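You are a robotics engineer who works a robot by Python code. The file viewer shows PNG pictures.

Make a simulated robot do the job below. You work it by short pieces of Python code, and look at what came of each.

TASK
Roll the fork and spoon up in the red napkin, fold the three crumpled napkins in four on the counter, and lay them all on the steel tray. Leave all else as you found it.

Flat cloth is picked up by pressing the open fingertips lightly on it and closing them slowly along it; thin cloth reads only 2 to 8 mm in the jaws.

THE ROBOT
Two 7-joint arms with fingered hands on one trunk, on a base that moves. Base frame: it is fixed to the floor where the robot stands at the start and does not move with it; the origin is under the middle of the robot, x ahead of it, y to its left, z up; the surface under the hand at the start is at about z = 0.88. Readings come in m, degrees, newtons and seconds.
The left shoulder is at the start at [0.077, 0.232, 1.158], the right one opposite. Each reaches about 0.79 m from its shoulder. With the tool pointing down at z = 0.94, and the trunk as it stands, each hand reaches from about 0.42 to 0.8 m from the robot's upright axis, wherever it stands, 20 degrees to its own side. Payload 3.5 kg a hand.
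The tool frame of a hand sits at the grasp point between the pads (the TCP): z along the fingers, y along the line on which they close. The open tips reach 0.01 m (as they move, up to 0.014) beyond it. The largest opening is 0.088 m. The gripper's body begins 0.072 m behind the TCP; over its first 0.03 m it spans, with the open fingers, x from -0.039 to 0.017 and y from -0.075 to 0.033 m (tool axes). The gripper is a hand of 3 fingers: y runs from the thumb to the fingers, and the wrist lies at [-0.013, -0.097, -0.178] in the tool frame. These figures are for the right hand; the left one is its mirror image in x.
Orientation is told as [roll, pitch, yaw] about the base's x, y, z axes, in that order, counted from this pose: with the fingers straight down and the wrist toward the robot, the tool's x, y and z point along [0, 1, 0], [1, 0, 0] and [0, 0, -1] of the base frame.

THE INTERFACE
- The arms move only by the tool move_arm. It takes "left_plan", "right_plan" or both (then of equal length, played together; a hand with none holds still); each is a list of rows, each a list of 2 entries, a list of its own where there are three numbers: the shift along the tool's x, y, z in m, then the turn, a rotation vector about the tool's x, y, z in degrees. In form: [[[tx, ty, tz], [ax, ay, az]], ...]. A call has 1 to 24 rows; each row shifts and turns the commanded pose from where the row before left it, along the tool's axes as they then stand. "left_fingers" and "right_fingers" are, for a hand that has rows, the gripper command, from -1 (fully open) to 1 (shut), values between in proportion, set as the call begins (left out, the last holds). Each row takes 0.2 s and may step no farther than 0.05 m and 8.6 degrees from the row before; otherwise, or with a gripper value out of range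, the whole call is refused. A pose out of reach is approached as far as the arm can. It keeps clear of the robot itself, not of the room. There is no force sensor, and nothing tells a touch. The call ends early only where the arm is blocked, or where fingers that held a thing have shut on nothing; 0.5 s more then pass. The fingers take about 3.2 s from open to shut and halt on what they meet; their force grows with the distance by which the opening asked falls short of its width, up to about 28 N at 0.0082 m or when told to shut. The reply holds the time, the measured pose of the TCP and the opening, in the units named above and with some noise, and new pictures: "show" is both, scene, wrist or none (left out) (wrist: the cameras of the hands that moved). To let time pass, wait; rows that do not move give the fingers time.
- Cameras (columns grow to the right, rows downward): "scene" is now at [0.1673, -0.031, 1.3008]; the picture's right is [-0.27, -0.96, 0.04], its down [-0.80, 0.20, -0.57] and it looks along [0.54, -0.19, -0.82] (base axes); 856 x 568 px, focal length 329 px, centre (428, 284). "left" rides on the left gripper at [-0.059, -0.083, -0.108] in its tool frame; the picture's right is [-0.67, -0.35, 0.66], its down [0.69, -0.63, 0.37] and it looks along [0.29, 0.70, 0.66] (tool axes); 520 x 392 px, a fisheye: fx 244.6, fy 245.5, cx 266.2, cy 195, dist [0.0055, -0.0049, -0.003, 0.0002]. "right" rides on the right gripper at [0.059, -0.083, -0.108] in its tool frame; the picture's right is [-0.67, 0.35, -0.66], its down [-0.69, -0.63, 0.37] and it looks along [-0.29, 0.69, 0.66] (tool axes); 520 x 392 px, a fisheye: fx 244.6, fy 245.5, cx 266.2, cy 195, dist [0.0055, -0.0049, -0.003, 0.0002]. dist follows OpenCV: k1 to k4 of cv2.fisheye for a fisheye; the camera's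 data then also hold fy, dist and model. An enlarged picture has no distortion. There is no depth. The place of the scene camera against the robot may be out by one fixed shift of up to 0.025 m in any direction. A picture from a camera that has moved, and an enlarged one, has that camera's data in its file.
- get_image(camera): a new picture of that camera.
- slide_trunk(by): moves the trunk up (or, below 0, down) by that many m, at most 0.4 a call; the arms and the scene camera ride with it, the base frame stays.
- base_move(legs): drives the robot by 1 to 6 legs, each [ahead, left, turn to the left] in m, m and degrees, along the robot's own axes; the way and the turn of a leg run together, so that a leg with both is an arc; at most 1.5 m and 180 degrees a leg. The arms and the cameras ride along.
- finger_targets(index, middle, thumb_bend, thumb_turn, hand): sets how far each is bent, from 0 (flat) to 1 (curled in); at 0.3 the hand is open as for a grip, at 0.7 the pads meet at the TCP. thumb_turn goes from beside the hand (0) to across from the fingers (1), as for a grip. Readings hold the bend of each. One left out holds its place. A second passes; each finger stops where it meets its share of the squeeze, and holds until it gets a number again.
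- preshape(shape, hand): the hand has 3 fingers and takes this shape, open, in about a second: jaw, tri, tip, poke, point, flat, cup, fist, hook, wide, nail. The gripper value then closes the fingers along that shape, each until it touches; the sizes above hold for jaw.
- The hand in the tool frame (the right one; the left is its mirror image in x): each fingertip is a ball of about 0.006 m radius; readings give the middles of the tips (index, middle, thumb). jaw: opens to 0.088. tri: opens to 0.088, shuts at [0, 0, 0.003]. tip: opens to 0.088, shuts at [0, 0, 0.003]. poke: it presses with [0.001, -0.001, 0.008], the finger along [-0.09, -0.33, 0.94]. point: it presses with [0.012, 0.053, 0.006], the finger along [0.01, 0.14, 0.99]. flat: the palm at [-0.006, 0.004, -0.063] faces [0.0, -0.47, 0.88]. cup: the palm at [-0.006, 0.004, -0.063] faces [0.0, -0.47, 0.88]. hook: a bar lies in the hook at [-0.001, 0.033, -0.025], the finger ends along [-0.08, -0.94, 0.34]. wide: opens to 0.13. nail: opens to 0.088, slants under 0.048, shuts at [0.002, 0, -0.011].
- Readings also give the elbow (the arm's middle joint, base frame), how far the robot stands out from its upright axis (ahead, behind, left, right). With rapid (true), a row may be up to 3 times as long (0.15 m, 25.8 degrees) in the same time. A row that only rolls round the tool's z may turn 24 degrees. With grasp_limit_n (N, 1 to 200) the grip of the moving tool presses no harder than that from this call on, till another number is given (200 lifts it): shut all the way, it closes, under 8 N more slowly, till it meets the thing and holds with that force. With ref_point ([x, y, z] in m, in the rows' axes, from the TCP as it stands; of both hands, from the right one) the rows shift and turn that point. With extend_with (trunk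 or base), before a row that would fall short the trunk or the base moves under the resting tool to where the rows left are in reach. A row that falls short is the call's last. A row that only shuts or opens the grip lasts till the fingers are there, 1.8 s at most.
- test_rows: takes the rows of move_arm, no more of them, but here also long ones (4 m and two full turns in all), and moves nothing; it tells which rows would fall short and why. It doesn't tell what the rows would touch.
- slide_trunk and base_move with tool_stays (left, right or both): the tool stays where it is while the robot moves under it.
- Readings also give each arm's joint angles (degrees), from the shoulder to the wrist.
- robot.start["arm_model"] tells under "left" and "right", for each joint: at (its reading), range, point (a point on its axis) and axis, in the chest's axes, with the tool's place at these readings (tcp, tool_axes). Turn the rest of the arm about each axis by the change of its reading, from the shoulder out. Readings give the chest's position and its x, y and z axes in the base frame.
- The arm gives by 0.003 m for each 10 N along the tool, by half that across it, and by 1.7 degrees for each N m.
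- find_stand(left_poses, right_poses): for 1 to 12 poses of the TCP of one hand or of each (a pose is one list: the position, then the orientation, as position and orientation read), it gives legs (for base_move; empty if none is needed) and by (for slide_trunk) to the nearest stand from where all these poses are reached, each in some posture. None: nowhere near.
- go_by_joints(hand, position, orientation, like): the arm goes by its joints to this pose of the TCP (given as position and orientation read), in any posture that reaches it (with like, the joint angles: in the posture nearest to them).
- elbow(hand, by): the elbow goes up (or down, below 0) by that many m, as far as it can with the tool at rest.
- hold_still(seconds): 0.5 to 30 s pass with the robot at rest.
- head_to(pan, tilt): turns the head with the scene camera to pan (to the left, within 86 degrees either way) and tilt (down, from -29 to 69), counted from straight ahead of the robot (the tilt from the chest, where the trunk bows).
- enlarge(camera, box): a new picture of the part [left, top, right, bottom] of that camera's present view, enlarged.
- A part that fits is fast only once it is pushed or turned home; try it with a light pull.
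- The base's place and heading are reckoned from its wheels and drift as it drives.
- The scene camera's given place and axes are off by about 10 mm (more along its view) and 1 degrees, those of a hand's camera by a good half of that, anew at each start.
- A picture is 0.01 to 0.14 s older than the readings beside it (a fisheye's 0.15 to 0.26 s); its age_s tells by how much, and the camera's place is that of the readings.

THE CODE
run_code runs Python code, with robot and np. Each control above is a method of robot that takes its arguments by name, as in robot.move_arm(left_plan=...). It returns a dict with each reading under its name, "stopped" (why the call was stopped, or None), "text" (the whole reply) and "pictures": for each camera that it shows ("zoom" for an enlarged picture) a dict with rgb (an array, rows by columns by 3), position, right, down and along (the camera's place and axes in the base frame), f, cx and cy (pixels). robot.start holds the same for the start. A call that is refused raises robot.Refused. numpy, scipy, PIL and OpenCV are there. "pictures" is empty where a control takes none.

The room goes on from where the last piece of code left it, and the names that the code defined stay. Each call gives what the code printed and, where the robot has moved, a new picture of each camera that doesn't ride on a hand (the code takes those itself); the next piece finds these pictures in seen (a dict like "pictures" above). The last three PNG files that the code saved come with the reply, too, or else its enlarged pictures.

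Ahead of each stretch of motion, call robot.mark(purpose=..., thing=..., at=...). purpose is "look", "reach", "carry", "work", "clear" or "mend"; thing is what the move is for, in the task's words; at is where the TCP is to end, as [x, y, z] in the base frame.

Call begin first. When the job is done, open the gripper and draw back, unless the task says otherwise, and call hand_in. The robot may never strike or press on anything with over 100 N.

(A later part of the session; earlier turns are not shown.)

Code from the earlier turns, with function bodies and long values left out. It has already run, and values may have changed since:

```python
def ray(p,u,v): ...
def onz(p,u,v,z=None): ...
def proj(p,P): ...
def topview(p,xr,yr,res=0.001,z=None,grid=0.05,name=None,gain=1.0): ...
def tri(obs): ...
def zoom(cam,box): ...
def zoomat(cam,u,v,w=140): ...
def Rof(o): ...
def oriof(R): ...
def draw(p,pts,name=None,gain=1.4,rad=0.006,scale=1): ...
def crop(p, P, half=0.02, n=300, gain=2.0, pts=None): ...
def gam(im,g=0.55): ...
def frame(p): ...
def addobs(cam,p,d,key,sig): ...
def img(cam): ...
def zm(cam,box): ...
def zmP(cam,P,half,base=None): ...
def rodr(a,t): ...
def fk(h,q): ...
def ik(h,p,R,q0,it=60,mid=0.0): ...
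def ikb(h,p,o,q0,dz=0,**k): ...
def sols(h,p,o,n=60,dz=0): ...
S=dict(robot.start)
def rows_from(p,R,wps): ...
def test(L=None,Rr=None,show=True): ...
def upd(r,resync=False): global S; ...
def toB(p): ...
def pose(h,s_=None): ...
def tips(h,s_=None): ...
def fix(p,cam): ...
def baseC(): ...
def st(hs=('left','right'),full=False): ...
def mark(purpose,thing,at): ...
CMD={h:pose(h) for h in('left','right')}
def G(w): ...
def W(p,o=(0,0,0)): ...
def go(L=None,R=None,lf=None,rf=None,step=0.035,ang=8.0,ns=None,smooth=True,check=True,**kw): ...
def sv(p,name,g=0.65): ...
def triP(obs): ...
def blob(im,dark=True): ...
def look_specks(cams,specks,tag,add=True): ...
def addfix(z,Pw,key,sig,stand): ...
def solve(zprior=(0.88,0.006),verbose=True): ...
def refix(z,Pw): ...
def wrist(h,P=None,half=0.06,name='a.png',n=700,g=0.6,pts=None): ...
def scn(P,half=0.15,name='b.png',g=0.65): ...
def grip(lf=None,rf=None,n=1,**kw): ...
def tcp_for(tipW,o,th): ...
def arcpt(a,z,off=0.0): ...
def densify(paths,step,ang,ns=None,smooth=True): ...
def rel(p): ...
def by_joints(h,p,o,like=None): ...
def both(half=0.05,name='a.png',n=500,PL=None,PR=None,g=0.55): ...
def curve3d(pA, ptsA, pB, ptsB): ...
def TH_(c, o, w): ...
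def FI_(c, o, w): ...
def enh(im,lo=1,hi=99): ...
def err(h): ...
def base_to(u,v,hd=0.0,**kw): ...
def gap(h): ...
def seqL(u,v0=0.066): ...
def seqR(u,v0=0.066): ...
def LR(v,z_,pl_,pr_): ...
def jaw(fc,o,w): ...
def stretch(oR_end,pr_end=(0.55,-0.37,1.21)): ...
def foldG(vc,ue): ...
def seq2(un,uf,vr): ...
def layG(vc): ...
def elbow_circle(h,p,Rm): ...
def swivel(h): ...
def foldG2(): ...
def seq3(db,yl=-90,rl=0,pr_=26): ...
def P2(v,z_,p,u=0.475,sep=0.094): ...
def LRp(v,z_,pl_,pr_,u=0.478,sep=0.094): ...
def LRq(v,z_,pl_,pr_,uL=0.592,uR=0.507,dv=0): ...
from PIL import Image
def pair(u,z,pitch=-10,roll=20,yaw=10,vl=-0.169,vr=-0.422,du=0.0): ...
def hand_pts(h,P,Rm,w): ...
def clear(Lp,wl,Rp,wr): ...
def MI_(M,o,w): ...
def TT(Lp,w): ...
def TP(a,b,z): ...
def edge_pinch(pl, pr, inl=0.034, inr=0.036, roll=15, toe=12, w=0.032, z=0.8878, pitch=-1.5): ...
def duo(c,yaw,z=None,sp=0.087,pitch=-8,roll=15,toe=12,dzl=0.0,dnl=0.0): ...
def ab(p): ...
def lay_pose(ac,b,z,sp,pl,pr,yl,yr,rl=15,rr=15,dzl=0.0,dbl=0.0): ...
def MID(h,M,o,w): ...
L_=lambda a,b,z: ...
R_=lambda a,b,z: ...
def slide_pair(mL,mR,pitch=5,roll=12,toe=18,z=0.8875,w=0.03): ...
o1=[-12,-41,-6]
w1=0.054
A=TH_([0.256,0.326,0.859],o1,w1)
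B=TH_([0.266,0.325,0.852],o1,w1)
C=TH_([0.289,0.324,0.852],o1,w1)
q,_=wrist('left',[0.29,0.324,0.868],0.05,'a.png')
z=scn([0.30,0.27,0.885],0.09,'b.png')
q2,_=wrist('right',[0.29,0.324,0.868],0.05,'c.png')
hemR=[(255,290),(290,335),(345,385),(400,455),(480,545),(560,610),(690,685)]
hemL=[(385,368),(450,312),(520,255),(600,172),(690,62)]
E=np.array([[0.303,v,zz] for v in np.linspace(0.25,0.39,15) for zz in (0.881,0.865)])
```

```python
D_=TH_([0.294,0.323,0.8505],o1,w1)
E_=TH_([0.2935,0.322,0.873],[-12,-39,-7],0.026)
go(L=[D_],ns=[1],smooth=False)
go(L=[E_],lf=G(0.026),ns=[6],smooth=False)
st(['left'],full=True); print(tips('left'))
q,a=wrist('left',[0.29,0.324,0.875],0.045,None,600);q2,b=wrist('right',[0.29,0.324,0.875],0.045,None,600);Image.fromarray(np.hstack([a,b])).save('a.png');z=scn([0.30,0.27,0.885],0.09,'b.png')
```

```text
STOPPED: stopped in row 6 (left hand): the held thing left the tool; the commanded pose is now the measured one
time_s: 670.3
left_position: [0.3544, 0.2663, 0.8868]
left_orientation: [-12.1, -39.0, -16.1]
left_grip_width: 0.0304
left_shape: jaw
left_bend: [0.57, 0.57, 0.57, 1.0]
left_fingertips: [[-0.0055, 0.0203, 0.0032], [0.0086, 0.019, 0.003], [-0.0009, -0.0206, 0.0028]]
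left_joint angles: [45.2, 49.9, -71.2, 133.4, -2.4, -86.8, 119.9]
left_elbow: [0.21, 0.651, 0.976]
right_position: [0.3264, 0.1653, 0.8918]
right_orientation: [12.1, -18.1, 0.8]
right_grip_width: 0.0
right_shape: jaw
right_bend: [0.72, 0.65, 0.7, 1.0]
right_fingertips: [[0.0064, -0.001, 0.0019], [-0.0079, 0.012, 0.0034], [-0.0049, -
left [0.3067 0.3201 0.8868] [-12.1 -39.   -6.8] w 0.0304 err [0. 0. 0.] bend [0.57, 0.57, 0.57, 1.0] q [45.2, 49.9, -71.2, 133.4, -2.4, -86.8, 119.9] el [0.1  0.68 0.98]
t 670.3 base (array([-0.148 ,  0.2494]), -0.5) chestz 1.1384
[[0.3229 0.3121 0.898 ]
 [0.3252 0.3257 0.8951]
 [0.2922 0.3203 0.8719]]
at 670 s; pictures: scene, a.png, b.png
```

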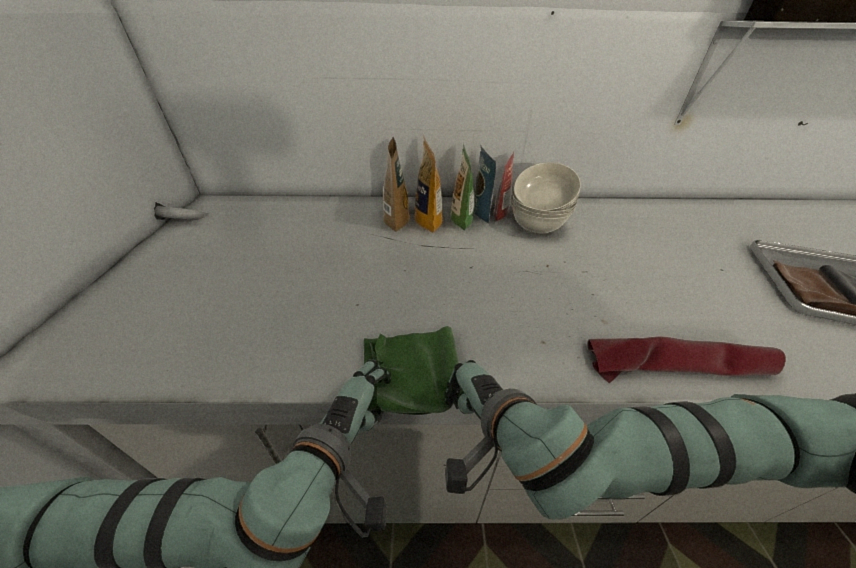

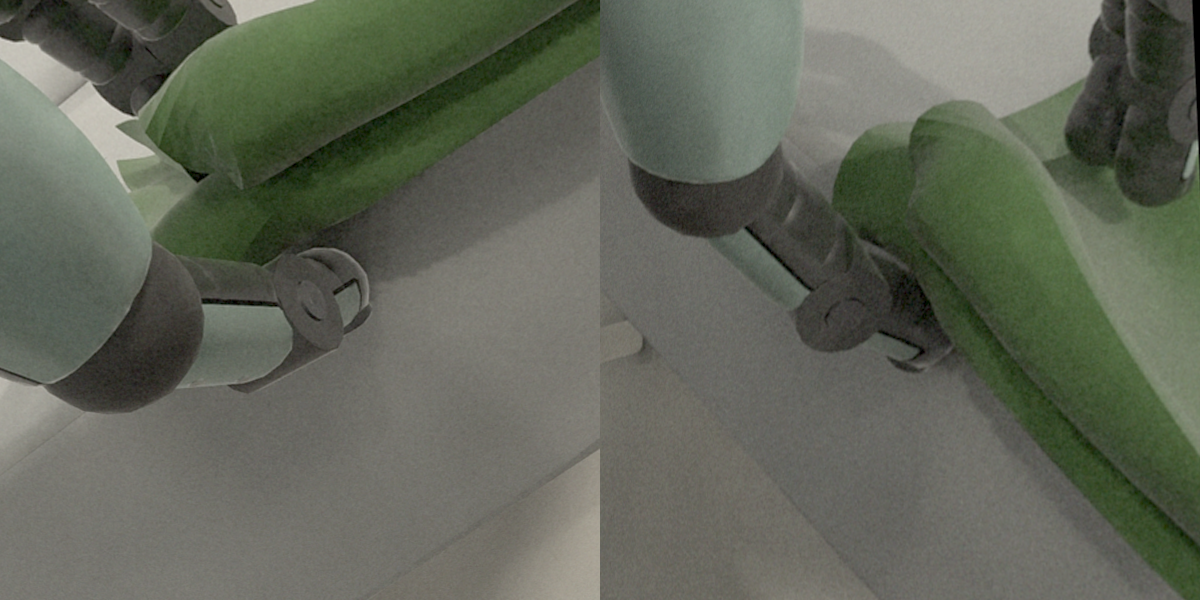

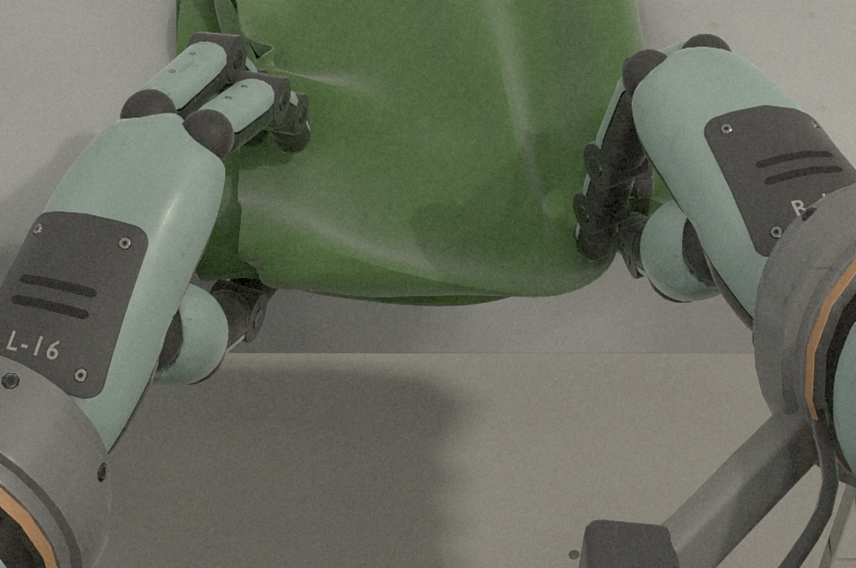

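```python
F_=TH_([0.283,0.321,0.886],[-12,-39,-7],0.027)
go(L=[F_],ns=[3],smooth=False)
st(['left'],full=True); print(tips('left'))
q,a=wrist('left',[0.285,0.324,0.888],0.045,None,600);q2,b=wrist('right',[0.285,0.324,0.888],0.045,None,600);Image.fromarray(np.hstack([a,b])).save('a.png');z=scn([0.30,0.27,0.885],0.09,'b.png')
```

```text
left [0.2967 0.3197 0.9007] [-12.1 -39.   -6.8] w 0.026 err [ 0.  -0.2  0.4] bend [0.58, 0.58, 0.59, 1.0] q [44.5, 49.9, -69.7, 136.8, -0.1, -89.9, 118.5] el [0.1  0.68 0.97]
t 672.0 base (array([-0.148 ,  0.2494]), -0.5) chestz 1.1384
[[0.3117 0.3121 0.9113]
 [0.3161 0.3251 0.9085]
 [0.2821 0.3212 0.8875]]
at 672 s; pictures: scene, a.png, b.png
```

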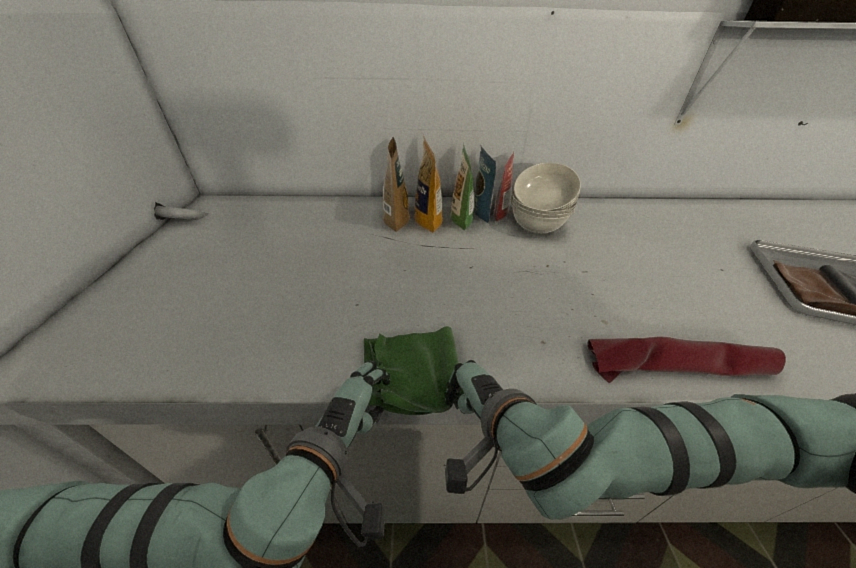

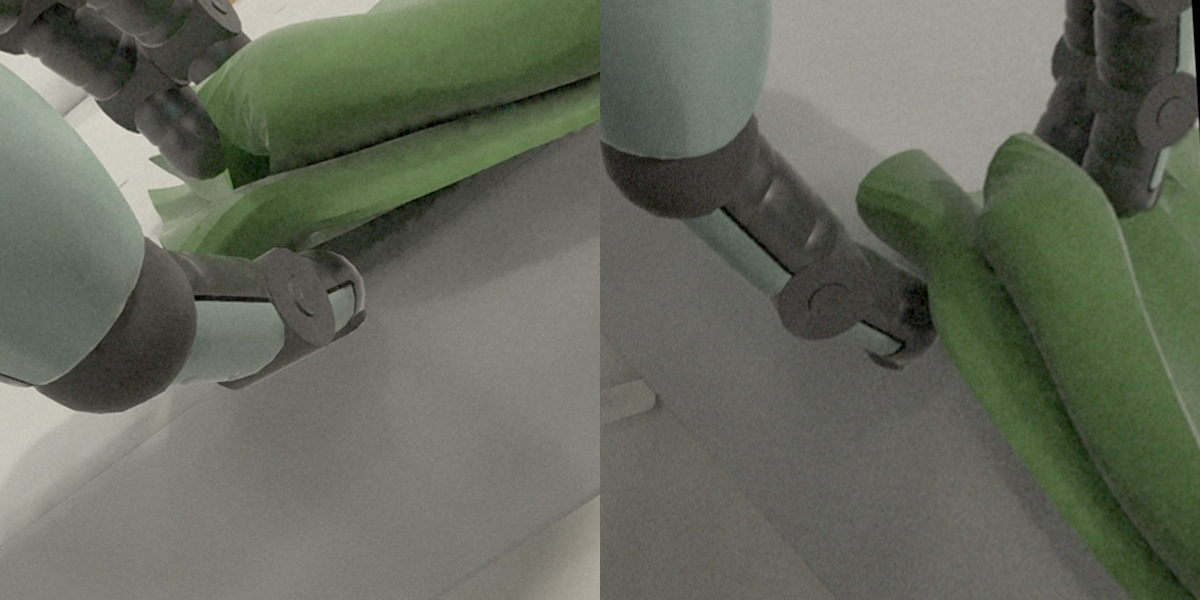

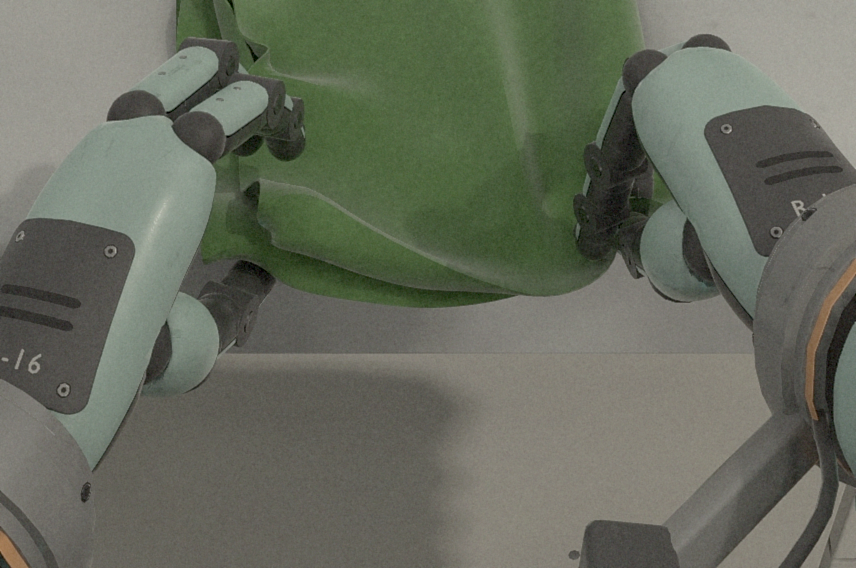

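```python
o2=[-10,-60,-4]; w2=0.056
A=TH_([0.264,0.322,0.876],[-12,-46,-6],0.04)
B=TH_([0.262,0.321,0.846],o2,w2)
for P,w in ((A,0.04),(B,w2)):
    print(P[0], P[0]+P[1]@np.array([0.009,w/2+0.006,0.003]), P[0]+P[1]@np.array([-0.005,w/2+0.006,0.003]), clear(P,w,CMD['right'],0))
C=TH_([0.294,0.321,0.848],o2,w2)
print(test([A,B,C],None), clear(C,w2,CMD['right'],0))
go(L=[A,B],lf=G(w2),ns=[3,3],smooth=False)
st(['left'],full=True); print(tips('left'))
q,a=wrist('left',[0.285,0.324,0.872],0.05,None,600);q2,b=wrist('right',[0.285,0.324,0.872],0.05,None,600);Image.fromarray(np.hstack([a,b])).save('a.png');z=scn([0.30,0.27,0.885],0.09,'b.png')
```

```text
[0.2804 0.3208 0.8965] [0.3027 0.3267 0.9119] [0.2991 0.3133 0.9139] (np.float64(0.0566), 18, 18)
[0.277  0.3204 0.8768] [0.2984 0.3273 0.904 ] [0.2953 0.3136 0.9053] (np.float64(0.0784), 0, 0)
ok
True (np.float64(0.081), 0, 1)
left [0.2772 0.3197 0.8773] [-10.2 -60.2  -3.9] w 0.0554 err [ 0.2 -0.7  0.5] bend [0.44, 0.45, 0.46, 1.0] q [36.6, 43.6, -80.7, 125.6, -37.5, -94.9, 130.4] el [0.07 0.66 0.93]
t 673.5 base (array([-0.148 ,  0.2494]), -0.5) chestz 1.1388
[[0.2955 0.3127 0.9051]
 [0.2992 0.3267 0.9037]
 [0.263  0.3211 0.8467]]
at 673 s; pictures: scene, a.png, b.png
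```

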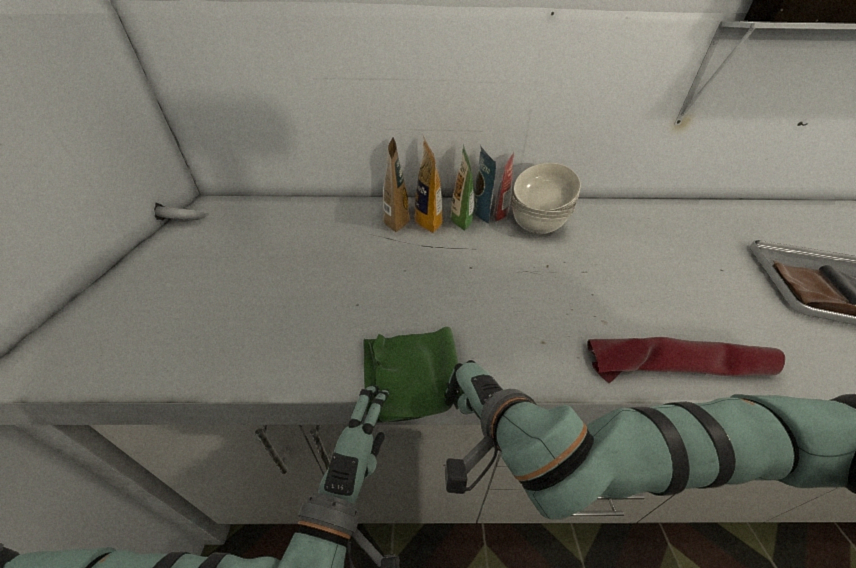

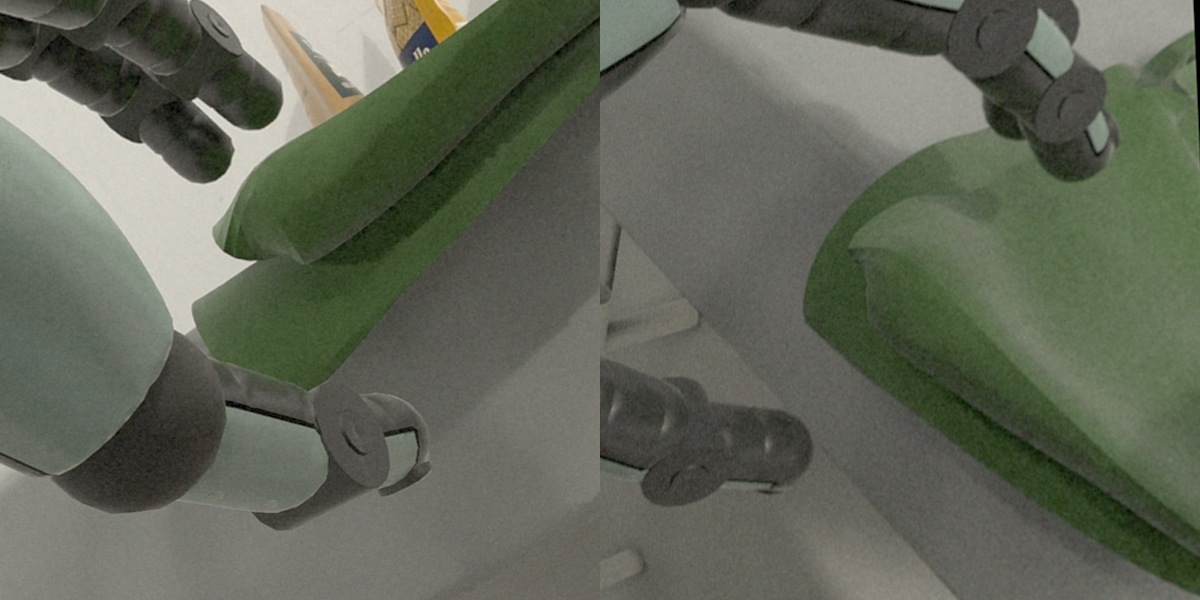

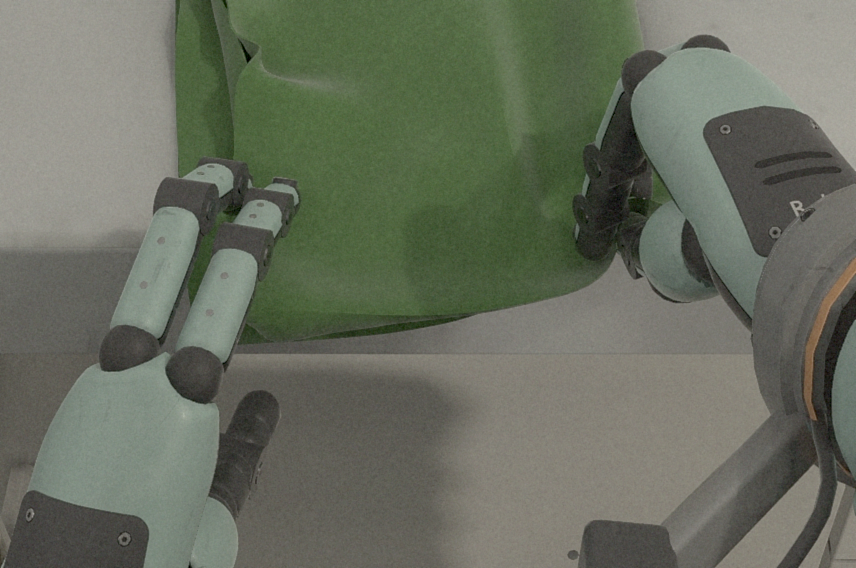

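```python
hemR=[(205,320),(260,370),(330,425),(400,475),(500,550),(590,595)]
hemL=[(310,390),(340,365),(400,298),(470,228),(520,165),(600,80)]
print(curve3d(q,hemL,q2,hemR))
print(curve3d(q,hemL,z,[(180,345),(245,343),(320,338),(400,330),(470,317),(550,298),(600,275)]))
print(curve3d(q,[(303,263),(380,215),(480,128),(590,20)],q2,[(250,247),(270,310),(320,370),(400,420),(500,478),(595,540)]))
print(onz(z,100,249,0.881))
```

```text
[[0.279  0.3297 0.8589 0.    ]
 [0.279  0.3233 0.8595 0.    ]
 [0.2778 0.3091 0.863  0.    ]
 [0.2781 0.2943 0.8657 0.    ]
 [0.2769 0.2831 0.8691 0.    ]
 [0.2774 0.2671 0.8726 0.    ]]
[[0.2832 0.3309 0.8588 0.    ]
 [0.2831 0.3243 0.8594 0.    ]
 [0.2824 0.3098 0.8629 0.0002]
 [0.2824 0.2945 0.8657 0.0002]
 [0.2819 0.2828 0.8693 0.    ]
 [0.283  0.2662 0.8729 0.    ]]
[[0.2739 0.3178 0.8758 0.    ]
 [0.2745 0.304  0.875  0.    ]
 [0.2786 0.2846 0.8772 0.    ]
 [0.2811 0.2628 0.8809 0.    ]]
[0.3004 0.3684 0.881 ]
at 673 s; pictures: none, as the robot has not moved
```

```python
C=TH_([0.2935,0.316,0.845],o2,w2)
P1=TH_([0.294,0.316,0.854],o2,0.045)
P2=TH_([0.289,0.316,0.867],o2,0.023)
P3=TH_([0.286,0.316,0.879],[-10,-57,-4],0.0)
go(L=[C],ns=[3],smooth=False)
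go(L=[P1,P2,P3],lf=1,ns=[2,4,4],smooth=False,grasp_limit_n=10); grip(lf=1)
st(full=True); print(tips('left'),gap('left'),gap('right'))
q,a=wrist('left',[0.285,0.318,0.882],0.045,None,600);q2,b=wrist('right',[0.285,0.318,0.882],0.045,None,600);Image.fromarray(np.hstack([a,b])).save('a.png');z=scn([0.33,0.27,0.885],0.13,'b.png')
```

```text
left [0.2873 0.3157 0.8889] [ -9.7 -57.4  -4.3] w 0.0026 err [-0.1 -0.7  3.4] bend [0.72, 0.71, 0.59, 1.0] q [38.2, 43.5, -77.7, 127.9, -31.1, -93.9, 126.0] el [0.08 0.66 0.93]
right [0.2949 0.2163 0.8919] [ 12.1 -18.1  10.1] w 0.0 err [-0.5  0.4  0.1] bend [0.72, 0.65, 0.7, 1.0] q [64.2, 48.3, -73.7, 133.2, 36.7, -92.5, 122.5] el [ 0.16 -0.15  1.04]
t 677.5 base (array([-0.148 ,  0.2494]), -0.5) chestz 1.138
[[0.2852 0.3097 0.8853]
 [0.2942 0.3231 0.8854]
 [0.279  0.3147 0.8727]] [14.9 21.6] [11.3 12.8]
at 678 s; pictures: scene, a.png, b.png
```

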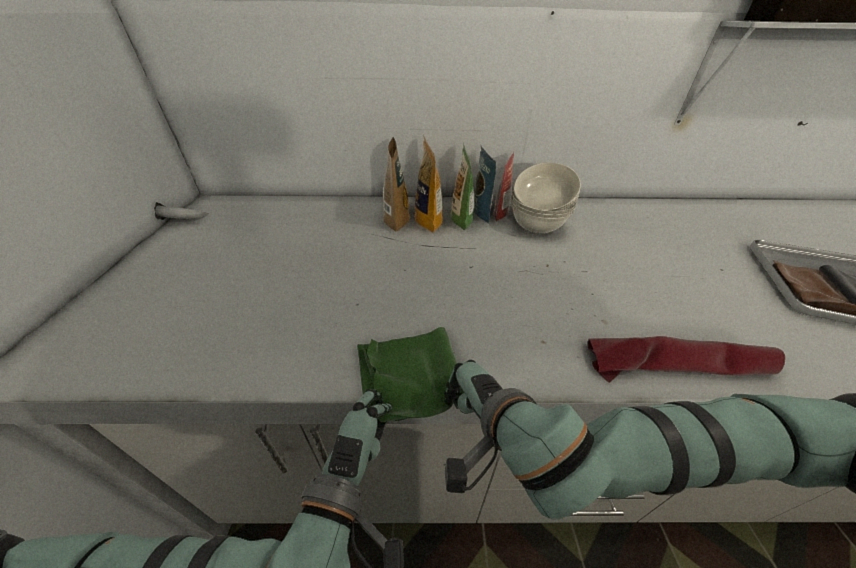

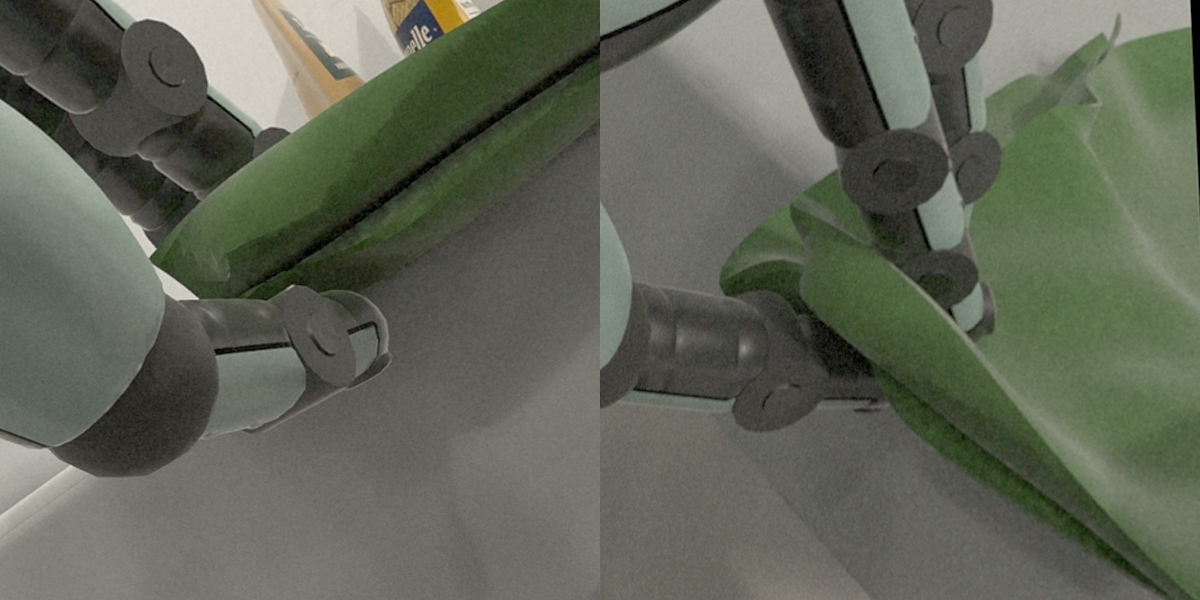

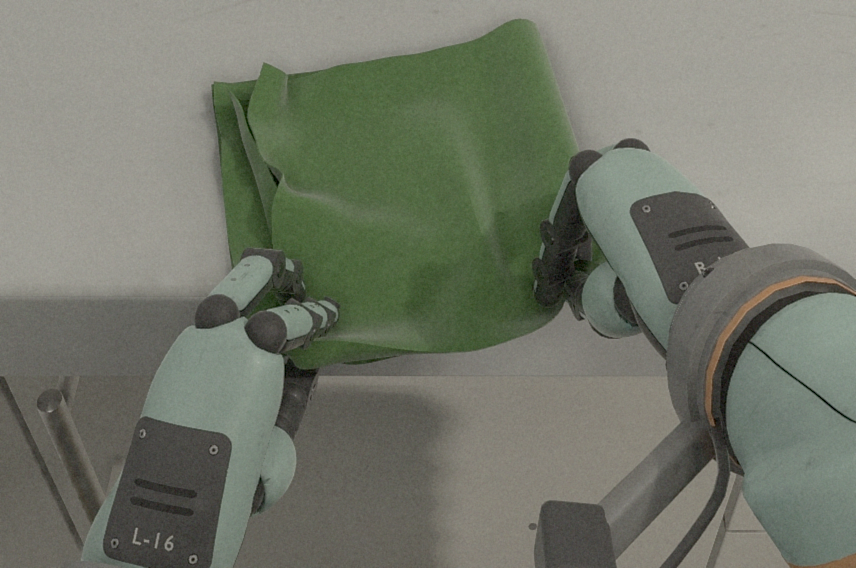

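```python
mark('carry','green napkin',TP(0.557,0.665,0.902))
L1=W([0.290,0.3155,0.905],[-11,-45,-7]); R1=W([0.296,0.2165,0.907],[12,-17,11])
L2,R2=duo([0.303,0.266,0.945],0,sp=0.099,pitch=-18,roll=12,toe=12)
L2=W(L2[0],[-12,-24,-12])
print(clear(L1,0,R1,0),clear(L2,0,R2,0))
go(L=[L1,L2],R=[R1,R2],ns=[2,4])
st(full=True); print(gap('left'),gap('right'))
both(0.07,'a.png',600);z=scn([0.33,0.27,0.91],0.13,'b.png')
```

```text
(np.float64(0.0558), 18, 18) (np.float64(0.0343), 18, 18)
left [0.3038 0.3143 0.9448] [-12.  -23.8 -12. ] w 0.0004 err [ 0.8 -1.2 -0.2] bend [0.72, 0.72, 0.6, 1.0] q [55.4, 53.5, -57.9, 139.7, 37.9, -90.9, 110.2] el [0.14 0.68 1.03]
right [0.3026 0.2155 0.9445] [ 12.1 -18.1  12. ] w 0.0 err [-0.4 -1.  -0.5] bend [0.72, 0.66, 0.7, 1.0] q [70.0, 51.3, -68.1, 135.9, 47.7, -92.9, 119.6] el [ 0.17 -0.15  1.07]
t 680.0 base (array([-0.148 ,  0.2494]), -0.5) chestz 1.1387
[13.7 17.1] [11.3 12.8]
at 680 s; pictures: scene, a.png, b.png
```

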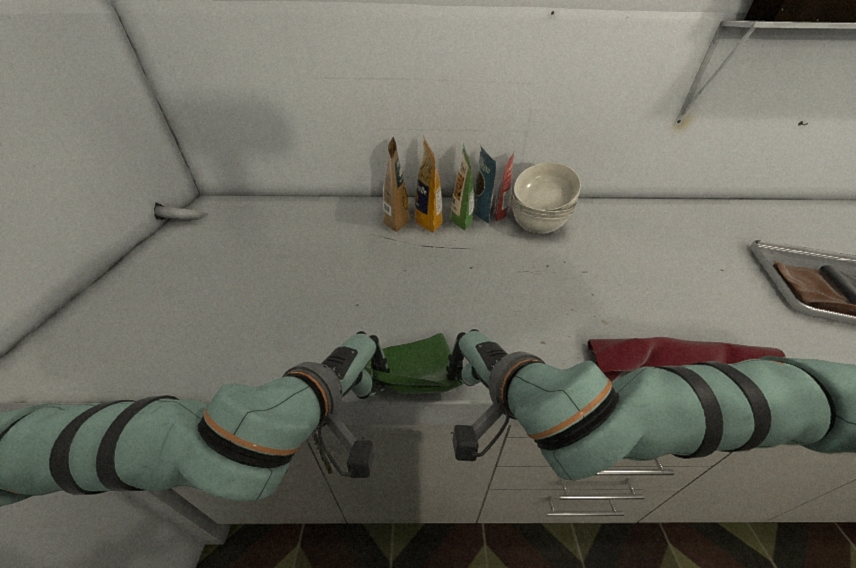

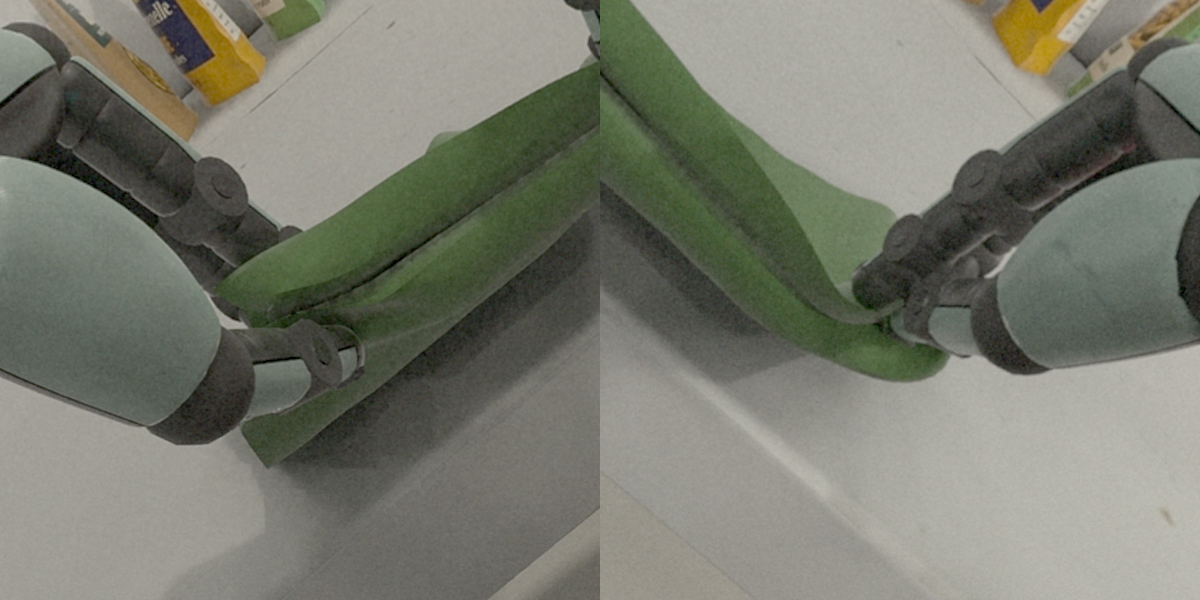

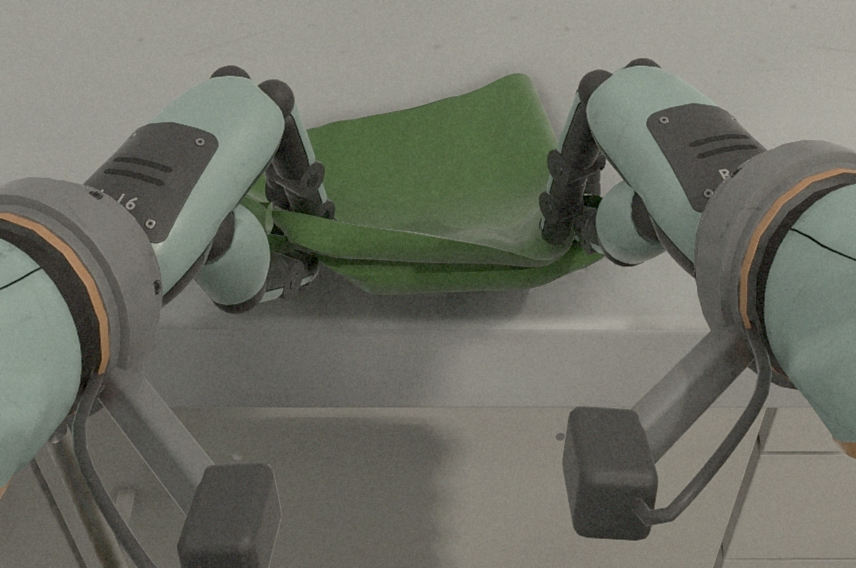

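```python
st(full=True); print(gap('left'),gap('right'))
ql,qr=both(0.04,'a.png',600);z=scn([0.33,0.27,0.91],0.13,'b.png')
```

```text
left [0.3038 0.3143 0.9448] [-12.  -23.8 -12. ] w 0.0004 err [ 0.8 -1.2 -0.2] bend [0.72, 0.72, 0.6, 1.0] q [55.4, 53.5, -57.9, 139.7, 37.9, -90.9, 110.2] el [0.14 0.68 1.03]
right [0.3026 0.2155 0.9445] [ 12.1 -18.1  12. ] w 0.0 err [-0.4 -1.  -0.5] bend [0.72, 0.66, 0.7, 1.0] q [70.0, 51.3, -68.1, 135.9, 47.7, -92.9, 119.6] el [ 0.17 -0.15  1.07]
t 680.0 base (array([-0.148 ,  0.2494]), -0.5) chestz 1.1387
[13.7 17.1] [11.3 12.8]
at 680 s; pictures: a.png, b.png
```

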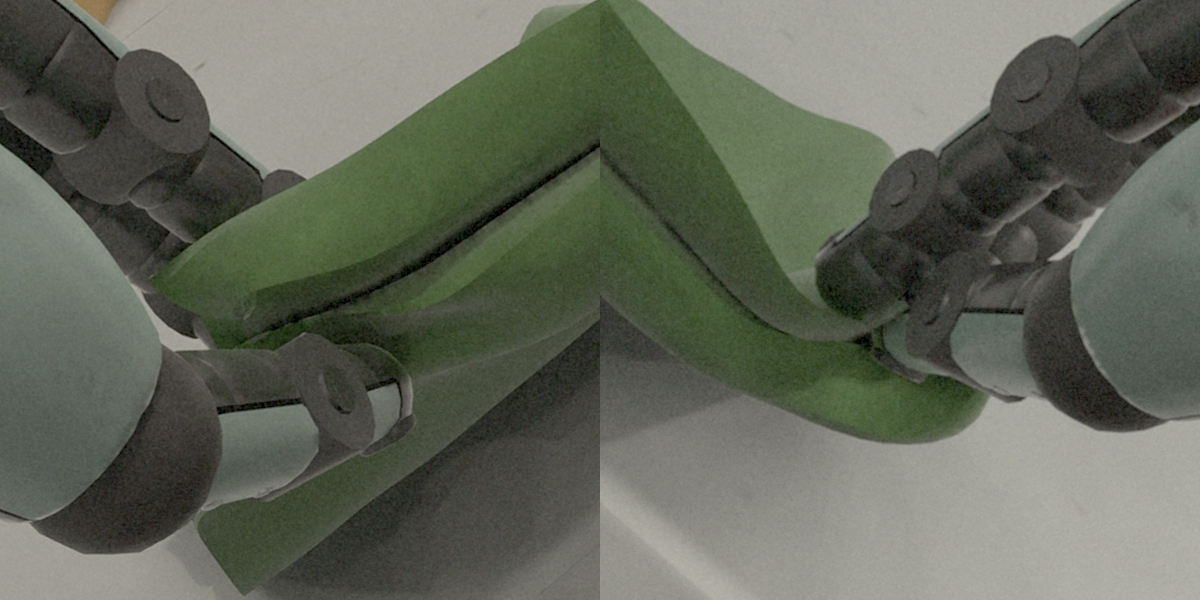

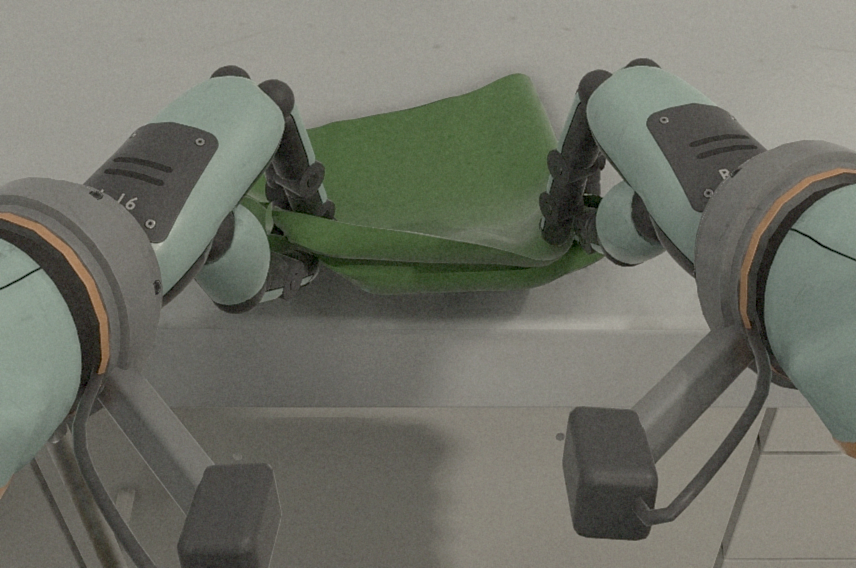

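```python
Ps=[duo([0.342,0.265,0.995],0,sp=0.098,pitch=-17,roll=12,toe=12,dzl=-0.004),
    duo([0.385,0.265,1.048],-3,sp=0.097,pitch=-14,roll=12,toe=12,dzl=-0.01),
    duo([0.430,0.262,1.090],-8,sp=0.097,pitch=-12,roll=12,toe=13,dzl=-0.014)]
for l,r in Ps: print(clear(l,0,r,0))
go(L=[p[0] for p in Ps],R=[p[1] for p in Ps],step=0.025)
st(full=True); print(gap('left'),gap('right'))
ql,qr=both(0.11,'a.png',600,PL=[0.43,0.262,1.02],PR=[0.43,0.262,1.02]);z=scn([0.43,0.262,1.02],0.15,'b.png')
```

```text
(np.float64(0.0292), 18, 18)
(np.float64(0.0267), 18, 18)
(np.float64(0.03), 18, 18)
left [0.4375 0.3088 1.0759] [-11.9 -11.8 -21. ] w 0.0002 err [ 0.7 -1.3 -0.1] bend [0.72, 0.72, 0.6, 1.0] q [82.0, 52.3, -48.5, 102.8, 84.6, -77.8, 72.2] el [0.2  0.64 1.14]
right [0.423  0.2132 1.09  ] [ 12.  -12.    4.9] w 0.0 err [-0.2 -0.8  0. ] bend [0.72, 0.65, 0.7, 1.0] q [93.3, 50.7, -59.7, 107.3, 81.0, -89.4, 103.4] el [ 0.2  -0.11  1.18]
t 682.2 base (array([-0.148 ,  0.2494]), -0.5) chestz 1.1388
[13.7 17.1] [11.3 12.8]
at 683 s; pictures: scene, a.png, b.png
```

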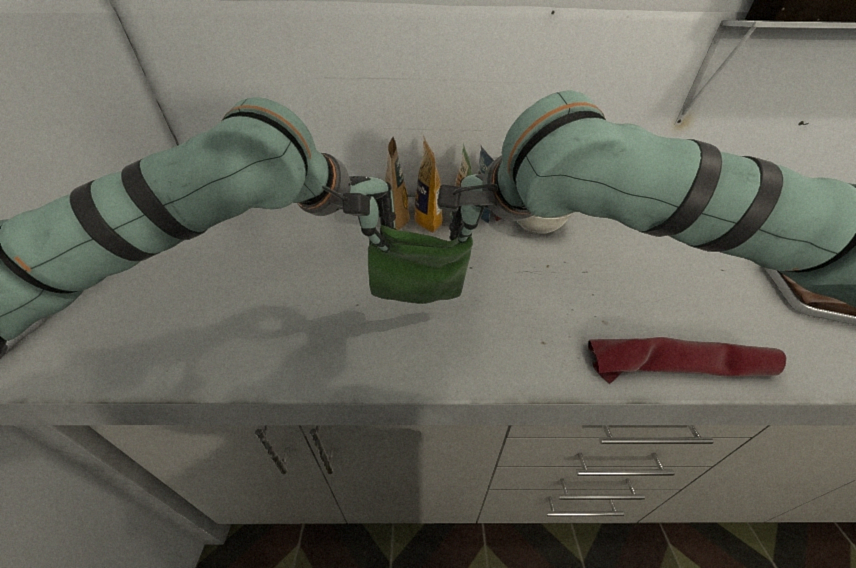

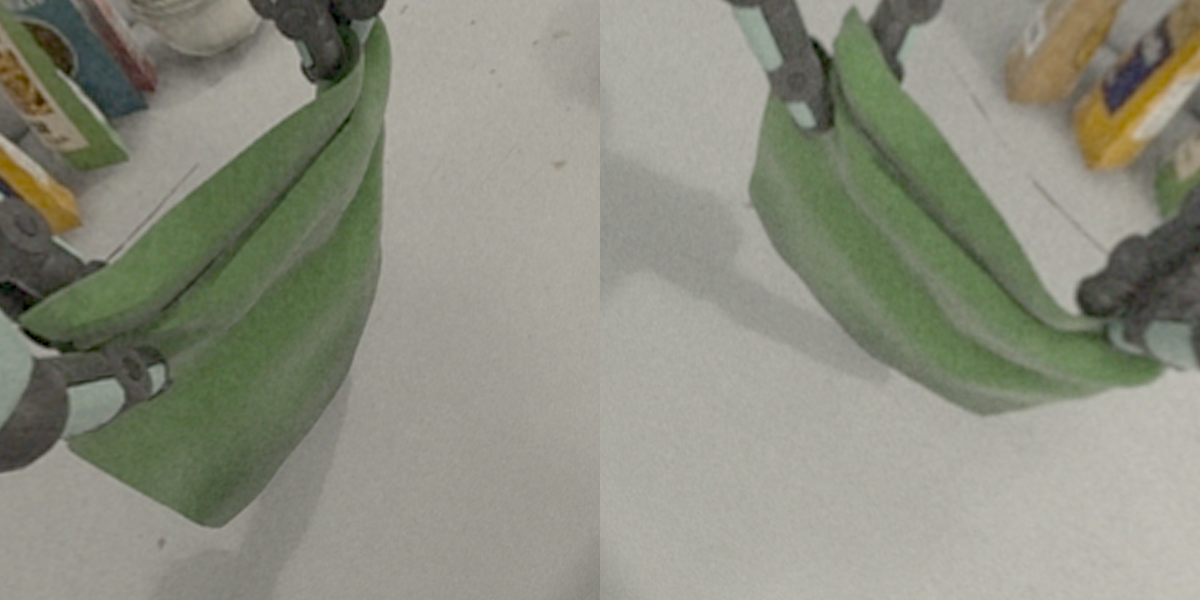

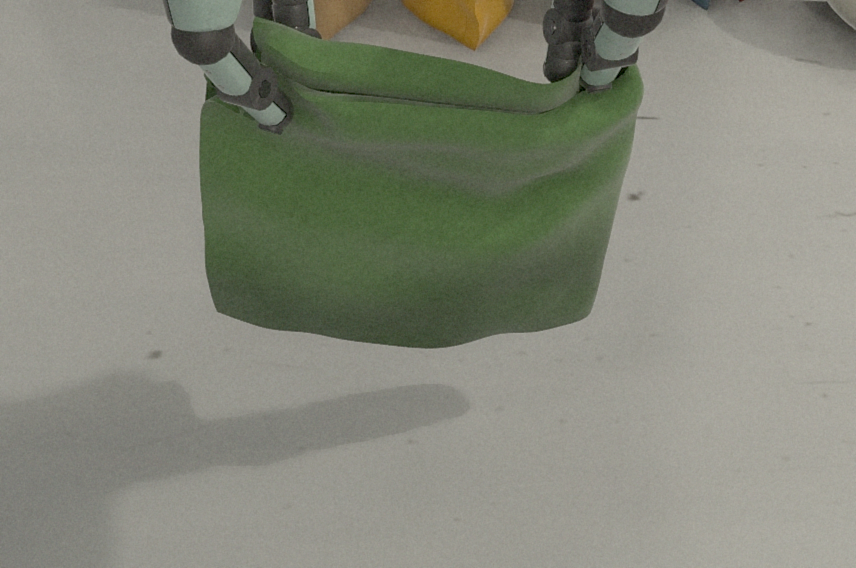

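```python
print(tri([(z,217,311),(ql,220,527)]),tri([(z,217,311),(qr,150,192)]))
print(tri([(z,590,316),(qr,388,414)]),tri([(z,590,316),(ql,380,262)]))
print(tri([(z,638,66),(ql,378,17)]),tri([(z,254,17),(qr,254,5)]))
print(TP(0.557,0.665,0.902),TP(0.557,0.826,1.04),TP(0.268,0.626,0.9),TP(0.648,0.626,0.9),TP(0.648,0.884,0.9),TP(0.268,0.884,0.9))
print(S.keys())
print({k:S[k] for k in S if 'out' in k or 'head' in k})
```

```text
(array([0.4247, 0.3428, 0.9844]), array([0.0019, 0.0019])) (array([0.452 , 0.3506, 0.9657]), array([0.006, 0.006]))
(array([0.4701, 0.1973, 0.9433]), array([0.0003, 0.0003])) (array([0.4463, 0.2027, 0.9609]), array([0.0039, 0.0039]))
(array([0.4203, 0.197 , 1.0901]), array([0.0036, 0.0036])) (array([0.4328, 0.3183, 1.1019]), array([0.001, 0.001]))
[ 0.4367 -0.7495  0.902 ] [ 0.5881 -0.8041  1.04  ] [ 0.498  -0.4644  0.9   ] [ 0.3691 -0.8219  0.9   ] [ 0.6118 -0.9093  0.9   ] [ 0.7407 -0.5519  0.9   ]
dict_keys(['stopped', 'text', 'time_s', 'left_position', 'left_orientation', 'left_grip_width', 'left_shape', 'left_bend', 'left_fingertips', 'left_joint angles', 'left_elbow', 'right_position', 'right_orientation', 'right_grip_width', 'right_shape', 'right_bend', 'right_fingertips', 'right_joint angles', 'right_elbow', "left joints allow a turn about the tool's z of", "right joints allow a turn about the tool's z of", 'trunk travel left (down, up)', 'robot x, y, heading', 'stands out', 'chest position', 'chest axes', 'head pan, tilt'])
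{"left joints allow a turn about the tool's z of": [120.0, -110.0], "right joints allow a turn about the tool's z of": [90.0, -140.0], 'robot x, y, heading': [-0.1058, 0.27, -9.8], 'stands out': [0.61, 0.26, 0.46, 0.43], 'head pan, tilt': [0.0, 29.9]}
at 683 s; pictures: none, as the robot has not moved
```

```python
mark('carry','green napkin',TP(0.612,0.665,0.902))
r=base_to(-0.005,-0.73)
print(r.get('stopped'))
st(full=True); print(gap('left'),gap('right'))
rim=np.array([TP(0.268,0.626,0.899),TP(0.648,0.626,0.899),TP(0.648,0.884,0.899),TP(0.268,0.884,0.899)])
z=scn(TP(0.46,0.755,0.89),0.26,'b.png')
print(proj(z,rim+np.array([0.005,0,0])))
```

```text
None
left [ 0.5891 -0.666   1.0762] [-11.9 -12.  -20.3] w 0.0002 err [0. 0. 0.] bend [0.72, 0.72, 0.6, 1.0] q [81.9, 52.4, -48.5, 102.9, 84.5, -77.7, 72.2] el [ 0.34 -0.34  1.14]
right [ 0.5757 -0.7623  1.0895] [ 12.  -12.1   5.5] w 0.0 err [0. 0. 0.] bend [0.72, 0.65, 0.7, 1.0] q [93.2, 50.7, -59.7, 107.4, 80.8, -89.3, 103.4] el [ 0.36 -1.09  1.18]
t 688.5 base (array([ 0.0099, -0.7331]), 0.40000000000000036) chestz 1.1388
[13.7 17.1] [11.3 12.8]
[[127.1438 223.1187]
 [624.6627 409.9821]
 [679.1649 126.4304]
 [306.646   30.6764]]
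at 689 s; pictures: scene, b.png
```

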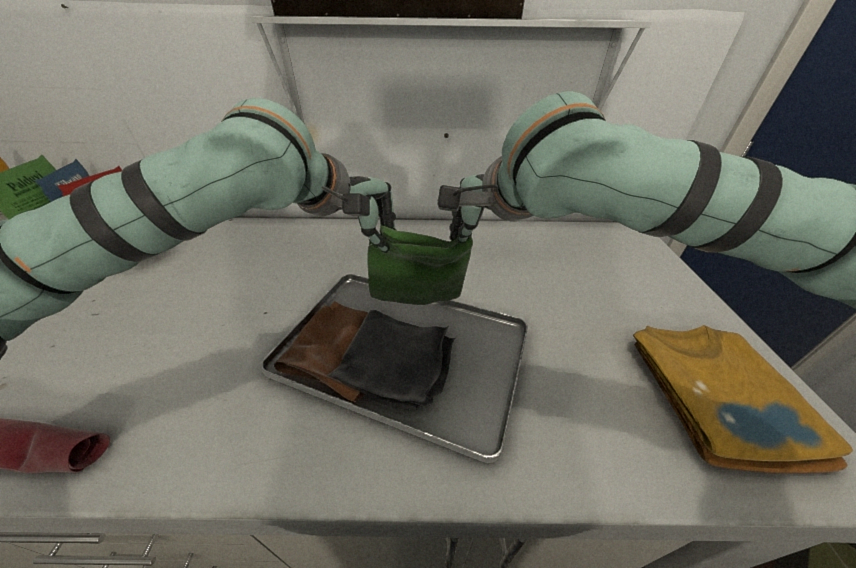

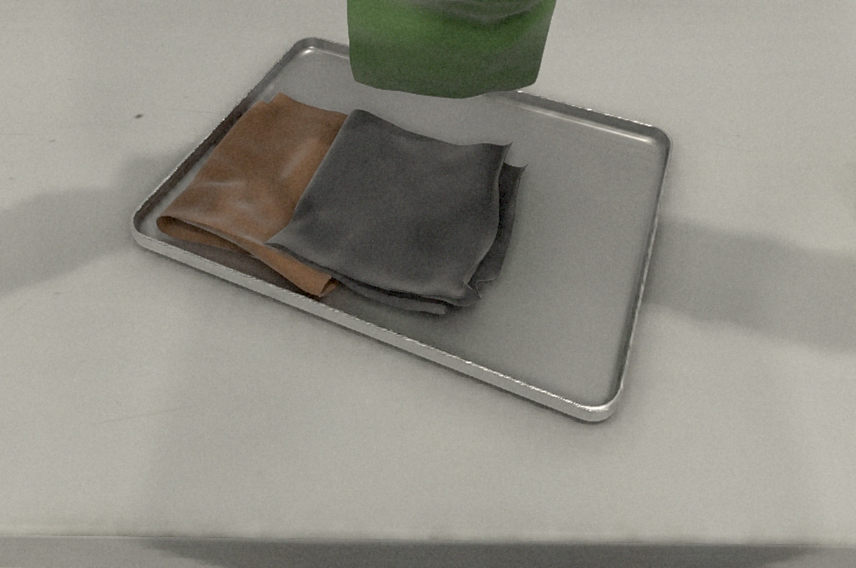

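```python
c5=np.array([0.005,0,0])
for nm,pts in dict(near=[(160,241),(300,299),(450,358),(570,405)],right=[(621,385),(641,280),(667,160)],far=[(330,41),(540,97),(645,124)],left=[(140,208),(220,124),(292,48)]).items():
    print(nm,[np.round(ab(onz(z,*p,0.899)-c5),4) for p in pts])
print([np.round(ab(onz(z,*p,0.892)-c5),3) for p in [(527,165),(513,142),(479,298),(447,312),(356,110),(267,244)]])
print(onz(z,430,541,0.881))
```

```text
near [array([0.3021, 0.622 , 0.899 ]), array([0.4241, 0.6187, 0.899 ]), array([0.5364, 0.6175, 0.899 ]), array([0.616 , 0.6168, 0.899 ])]
right [array([0.643 , 0.6401, 0.899 ]), array([0.6422, 0.7186, 0.899 ]), array([0.6434, 0.84  , 0.899 ])]
far [array([0.2991, 0.8777, 0.899 ]), array([0.5221, 0.8755, 0.899 ]), array([0.6191, 0.8759, 0.899 ])]
left [array([0.2671, 0.6408, 0.899 ]), array([0.2683, 0.739 , 0.899 ]), array([0.2694, 0.8538, 0.899 ])]
[array([0.534, 0.798, 0.892]), array([0.514, 0.819, 0.892]), array([0.538, 0.668, 0.892]), array([0.521, 0.65 , 0.892]), array([0.367, 0.804, 0.892]), array([0.374, 0.652, 0.892])]
[ 0.3097 -0.7065  0.881 ]
at 689 s; pictures: none, as the robot has not moved
```

```python
ac=0.557; spg=0.097
w1_=lay_pose(ac,0.782,1.072,spg,-12,-12,14,14,12,12,dzl=-0.010)
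w2_=lay_pose(ac,0.782,1.052,spg,-13,-13,14,14,12,12,dzl=-0.010)
print(ab(pose('left')[0]),ab(pose('right')[0]),clear(*[x for p in w2_ for x in (p,0)]))
go(L=[w1_[0],w2_[0]],R=[w1_[1],w2_[1]],step=0.02)
st(full=True); print(gap('left'),gap('right'))
Pc=TP(ac,0.80,0.95)
ql,qr=both(0.13,'a.png',600,PL=Pc,PR=Pc);z=scn(Pc,0.17,'b.png')
```

```text
(0.4267, 0.78, 1.0762) (0.5219, 0.8, 1.0895) (np.float64(0.0345), 18, 18)
left [ 0.5637 -0.7447  1.0413] [-11.9 -12.7 -33.6] w 0.0002 err [ 0.5 -1.2 -0.7] bend [0.72, 0.72, 0.6, 1.0] q [80.3, 42.6, -50.5, 101.2, 81.5, -71.7, 62.8] el [ 0.36 -0.38  1.11]
right [ 0.5307 -0.8355  1.0521] [ 11.9 -12.9  -5.8] w 0.0 err [ 0.4 -0.7  0.1] bend [0.72, 0.65, 0.7, 1.0] q [88.2, 62.7, -62.6, 125.6, 78.3, -98.3, 123.7] el [ 0.33 -1.15  1.18]
t 691.6 base (array([ 0.0099, -0.7331]), 0.40000000000000036) chestz 1.1388
[13.7 17.1] [12.3 11.9]
at 692 s; pictures: scene, a.png, b.png
```

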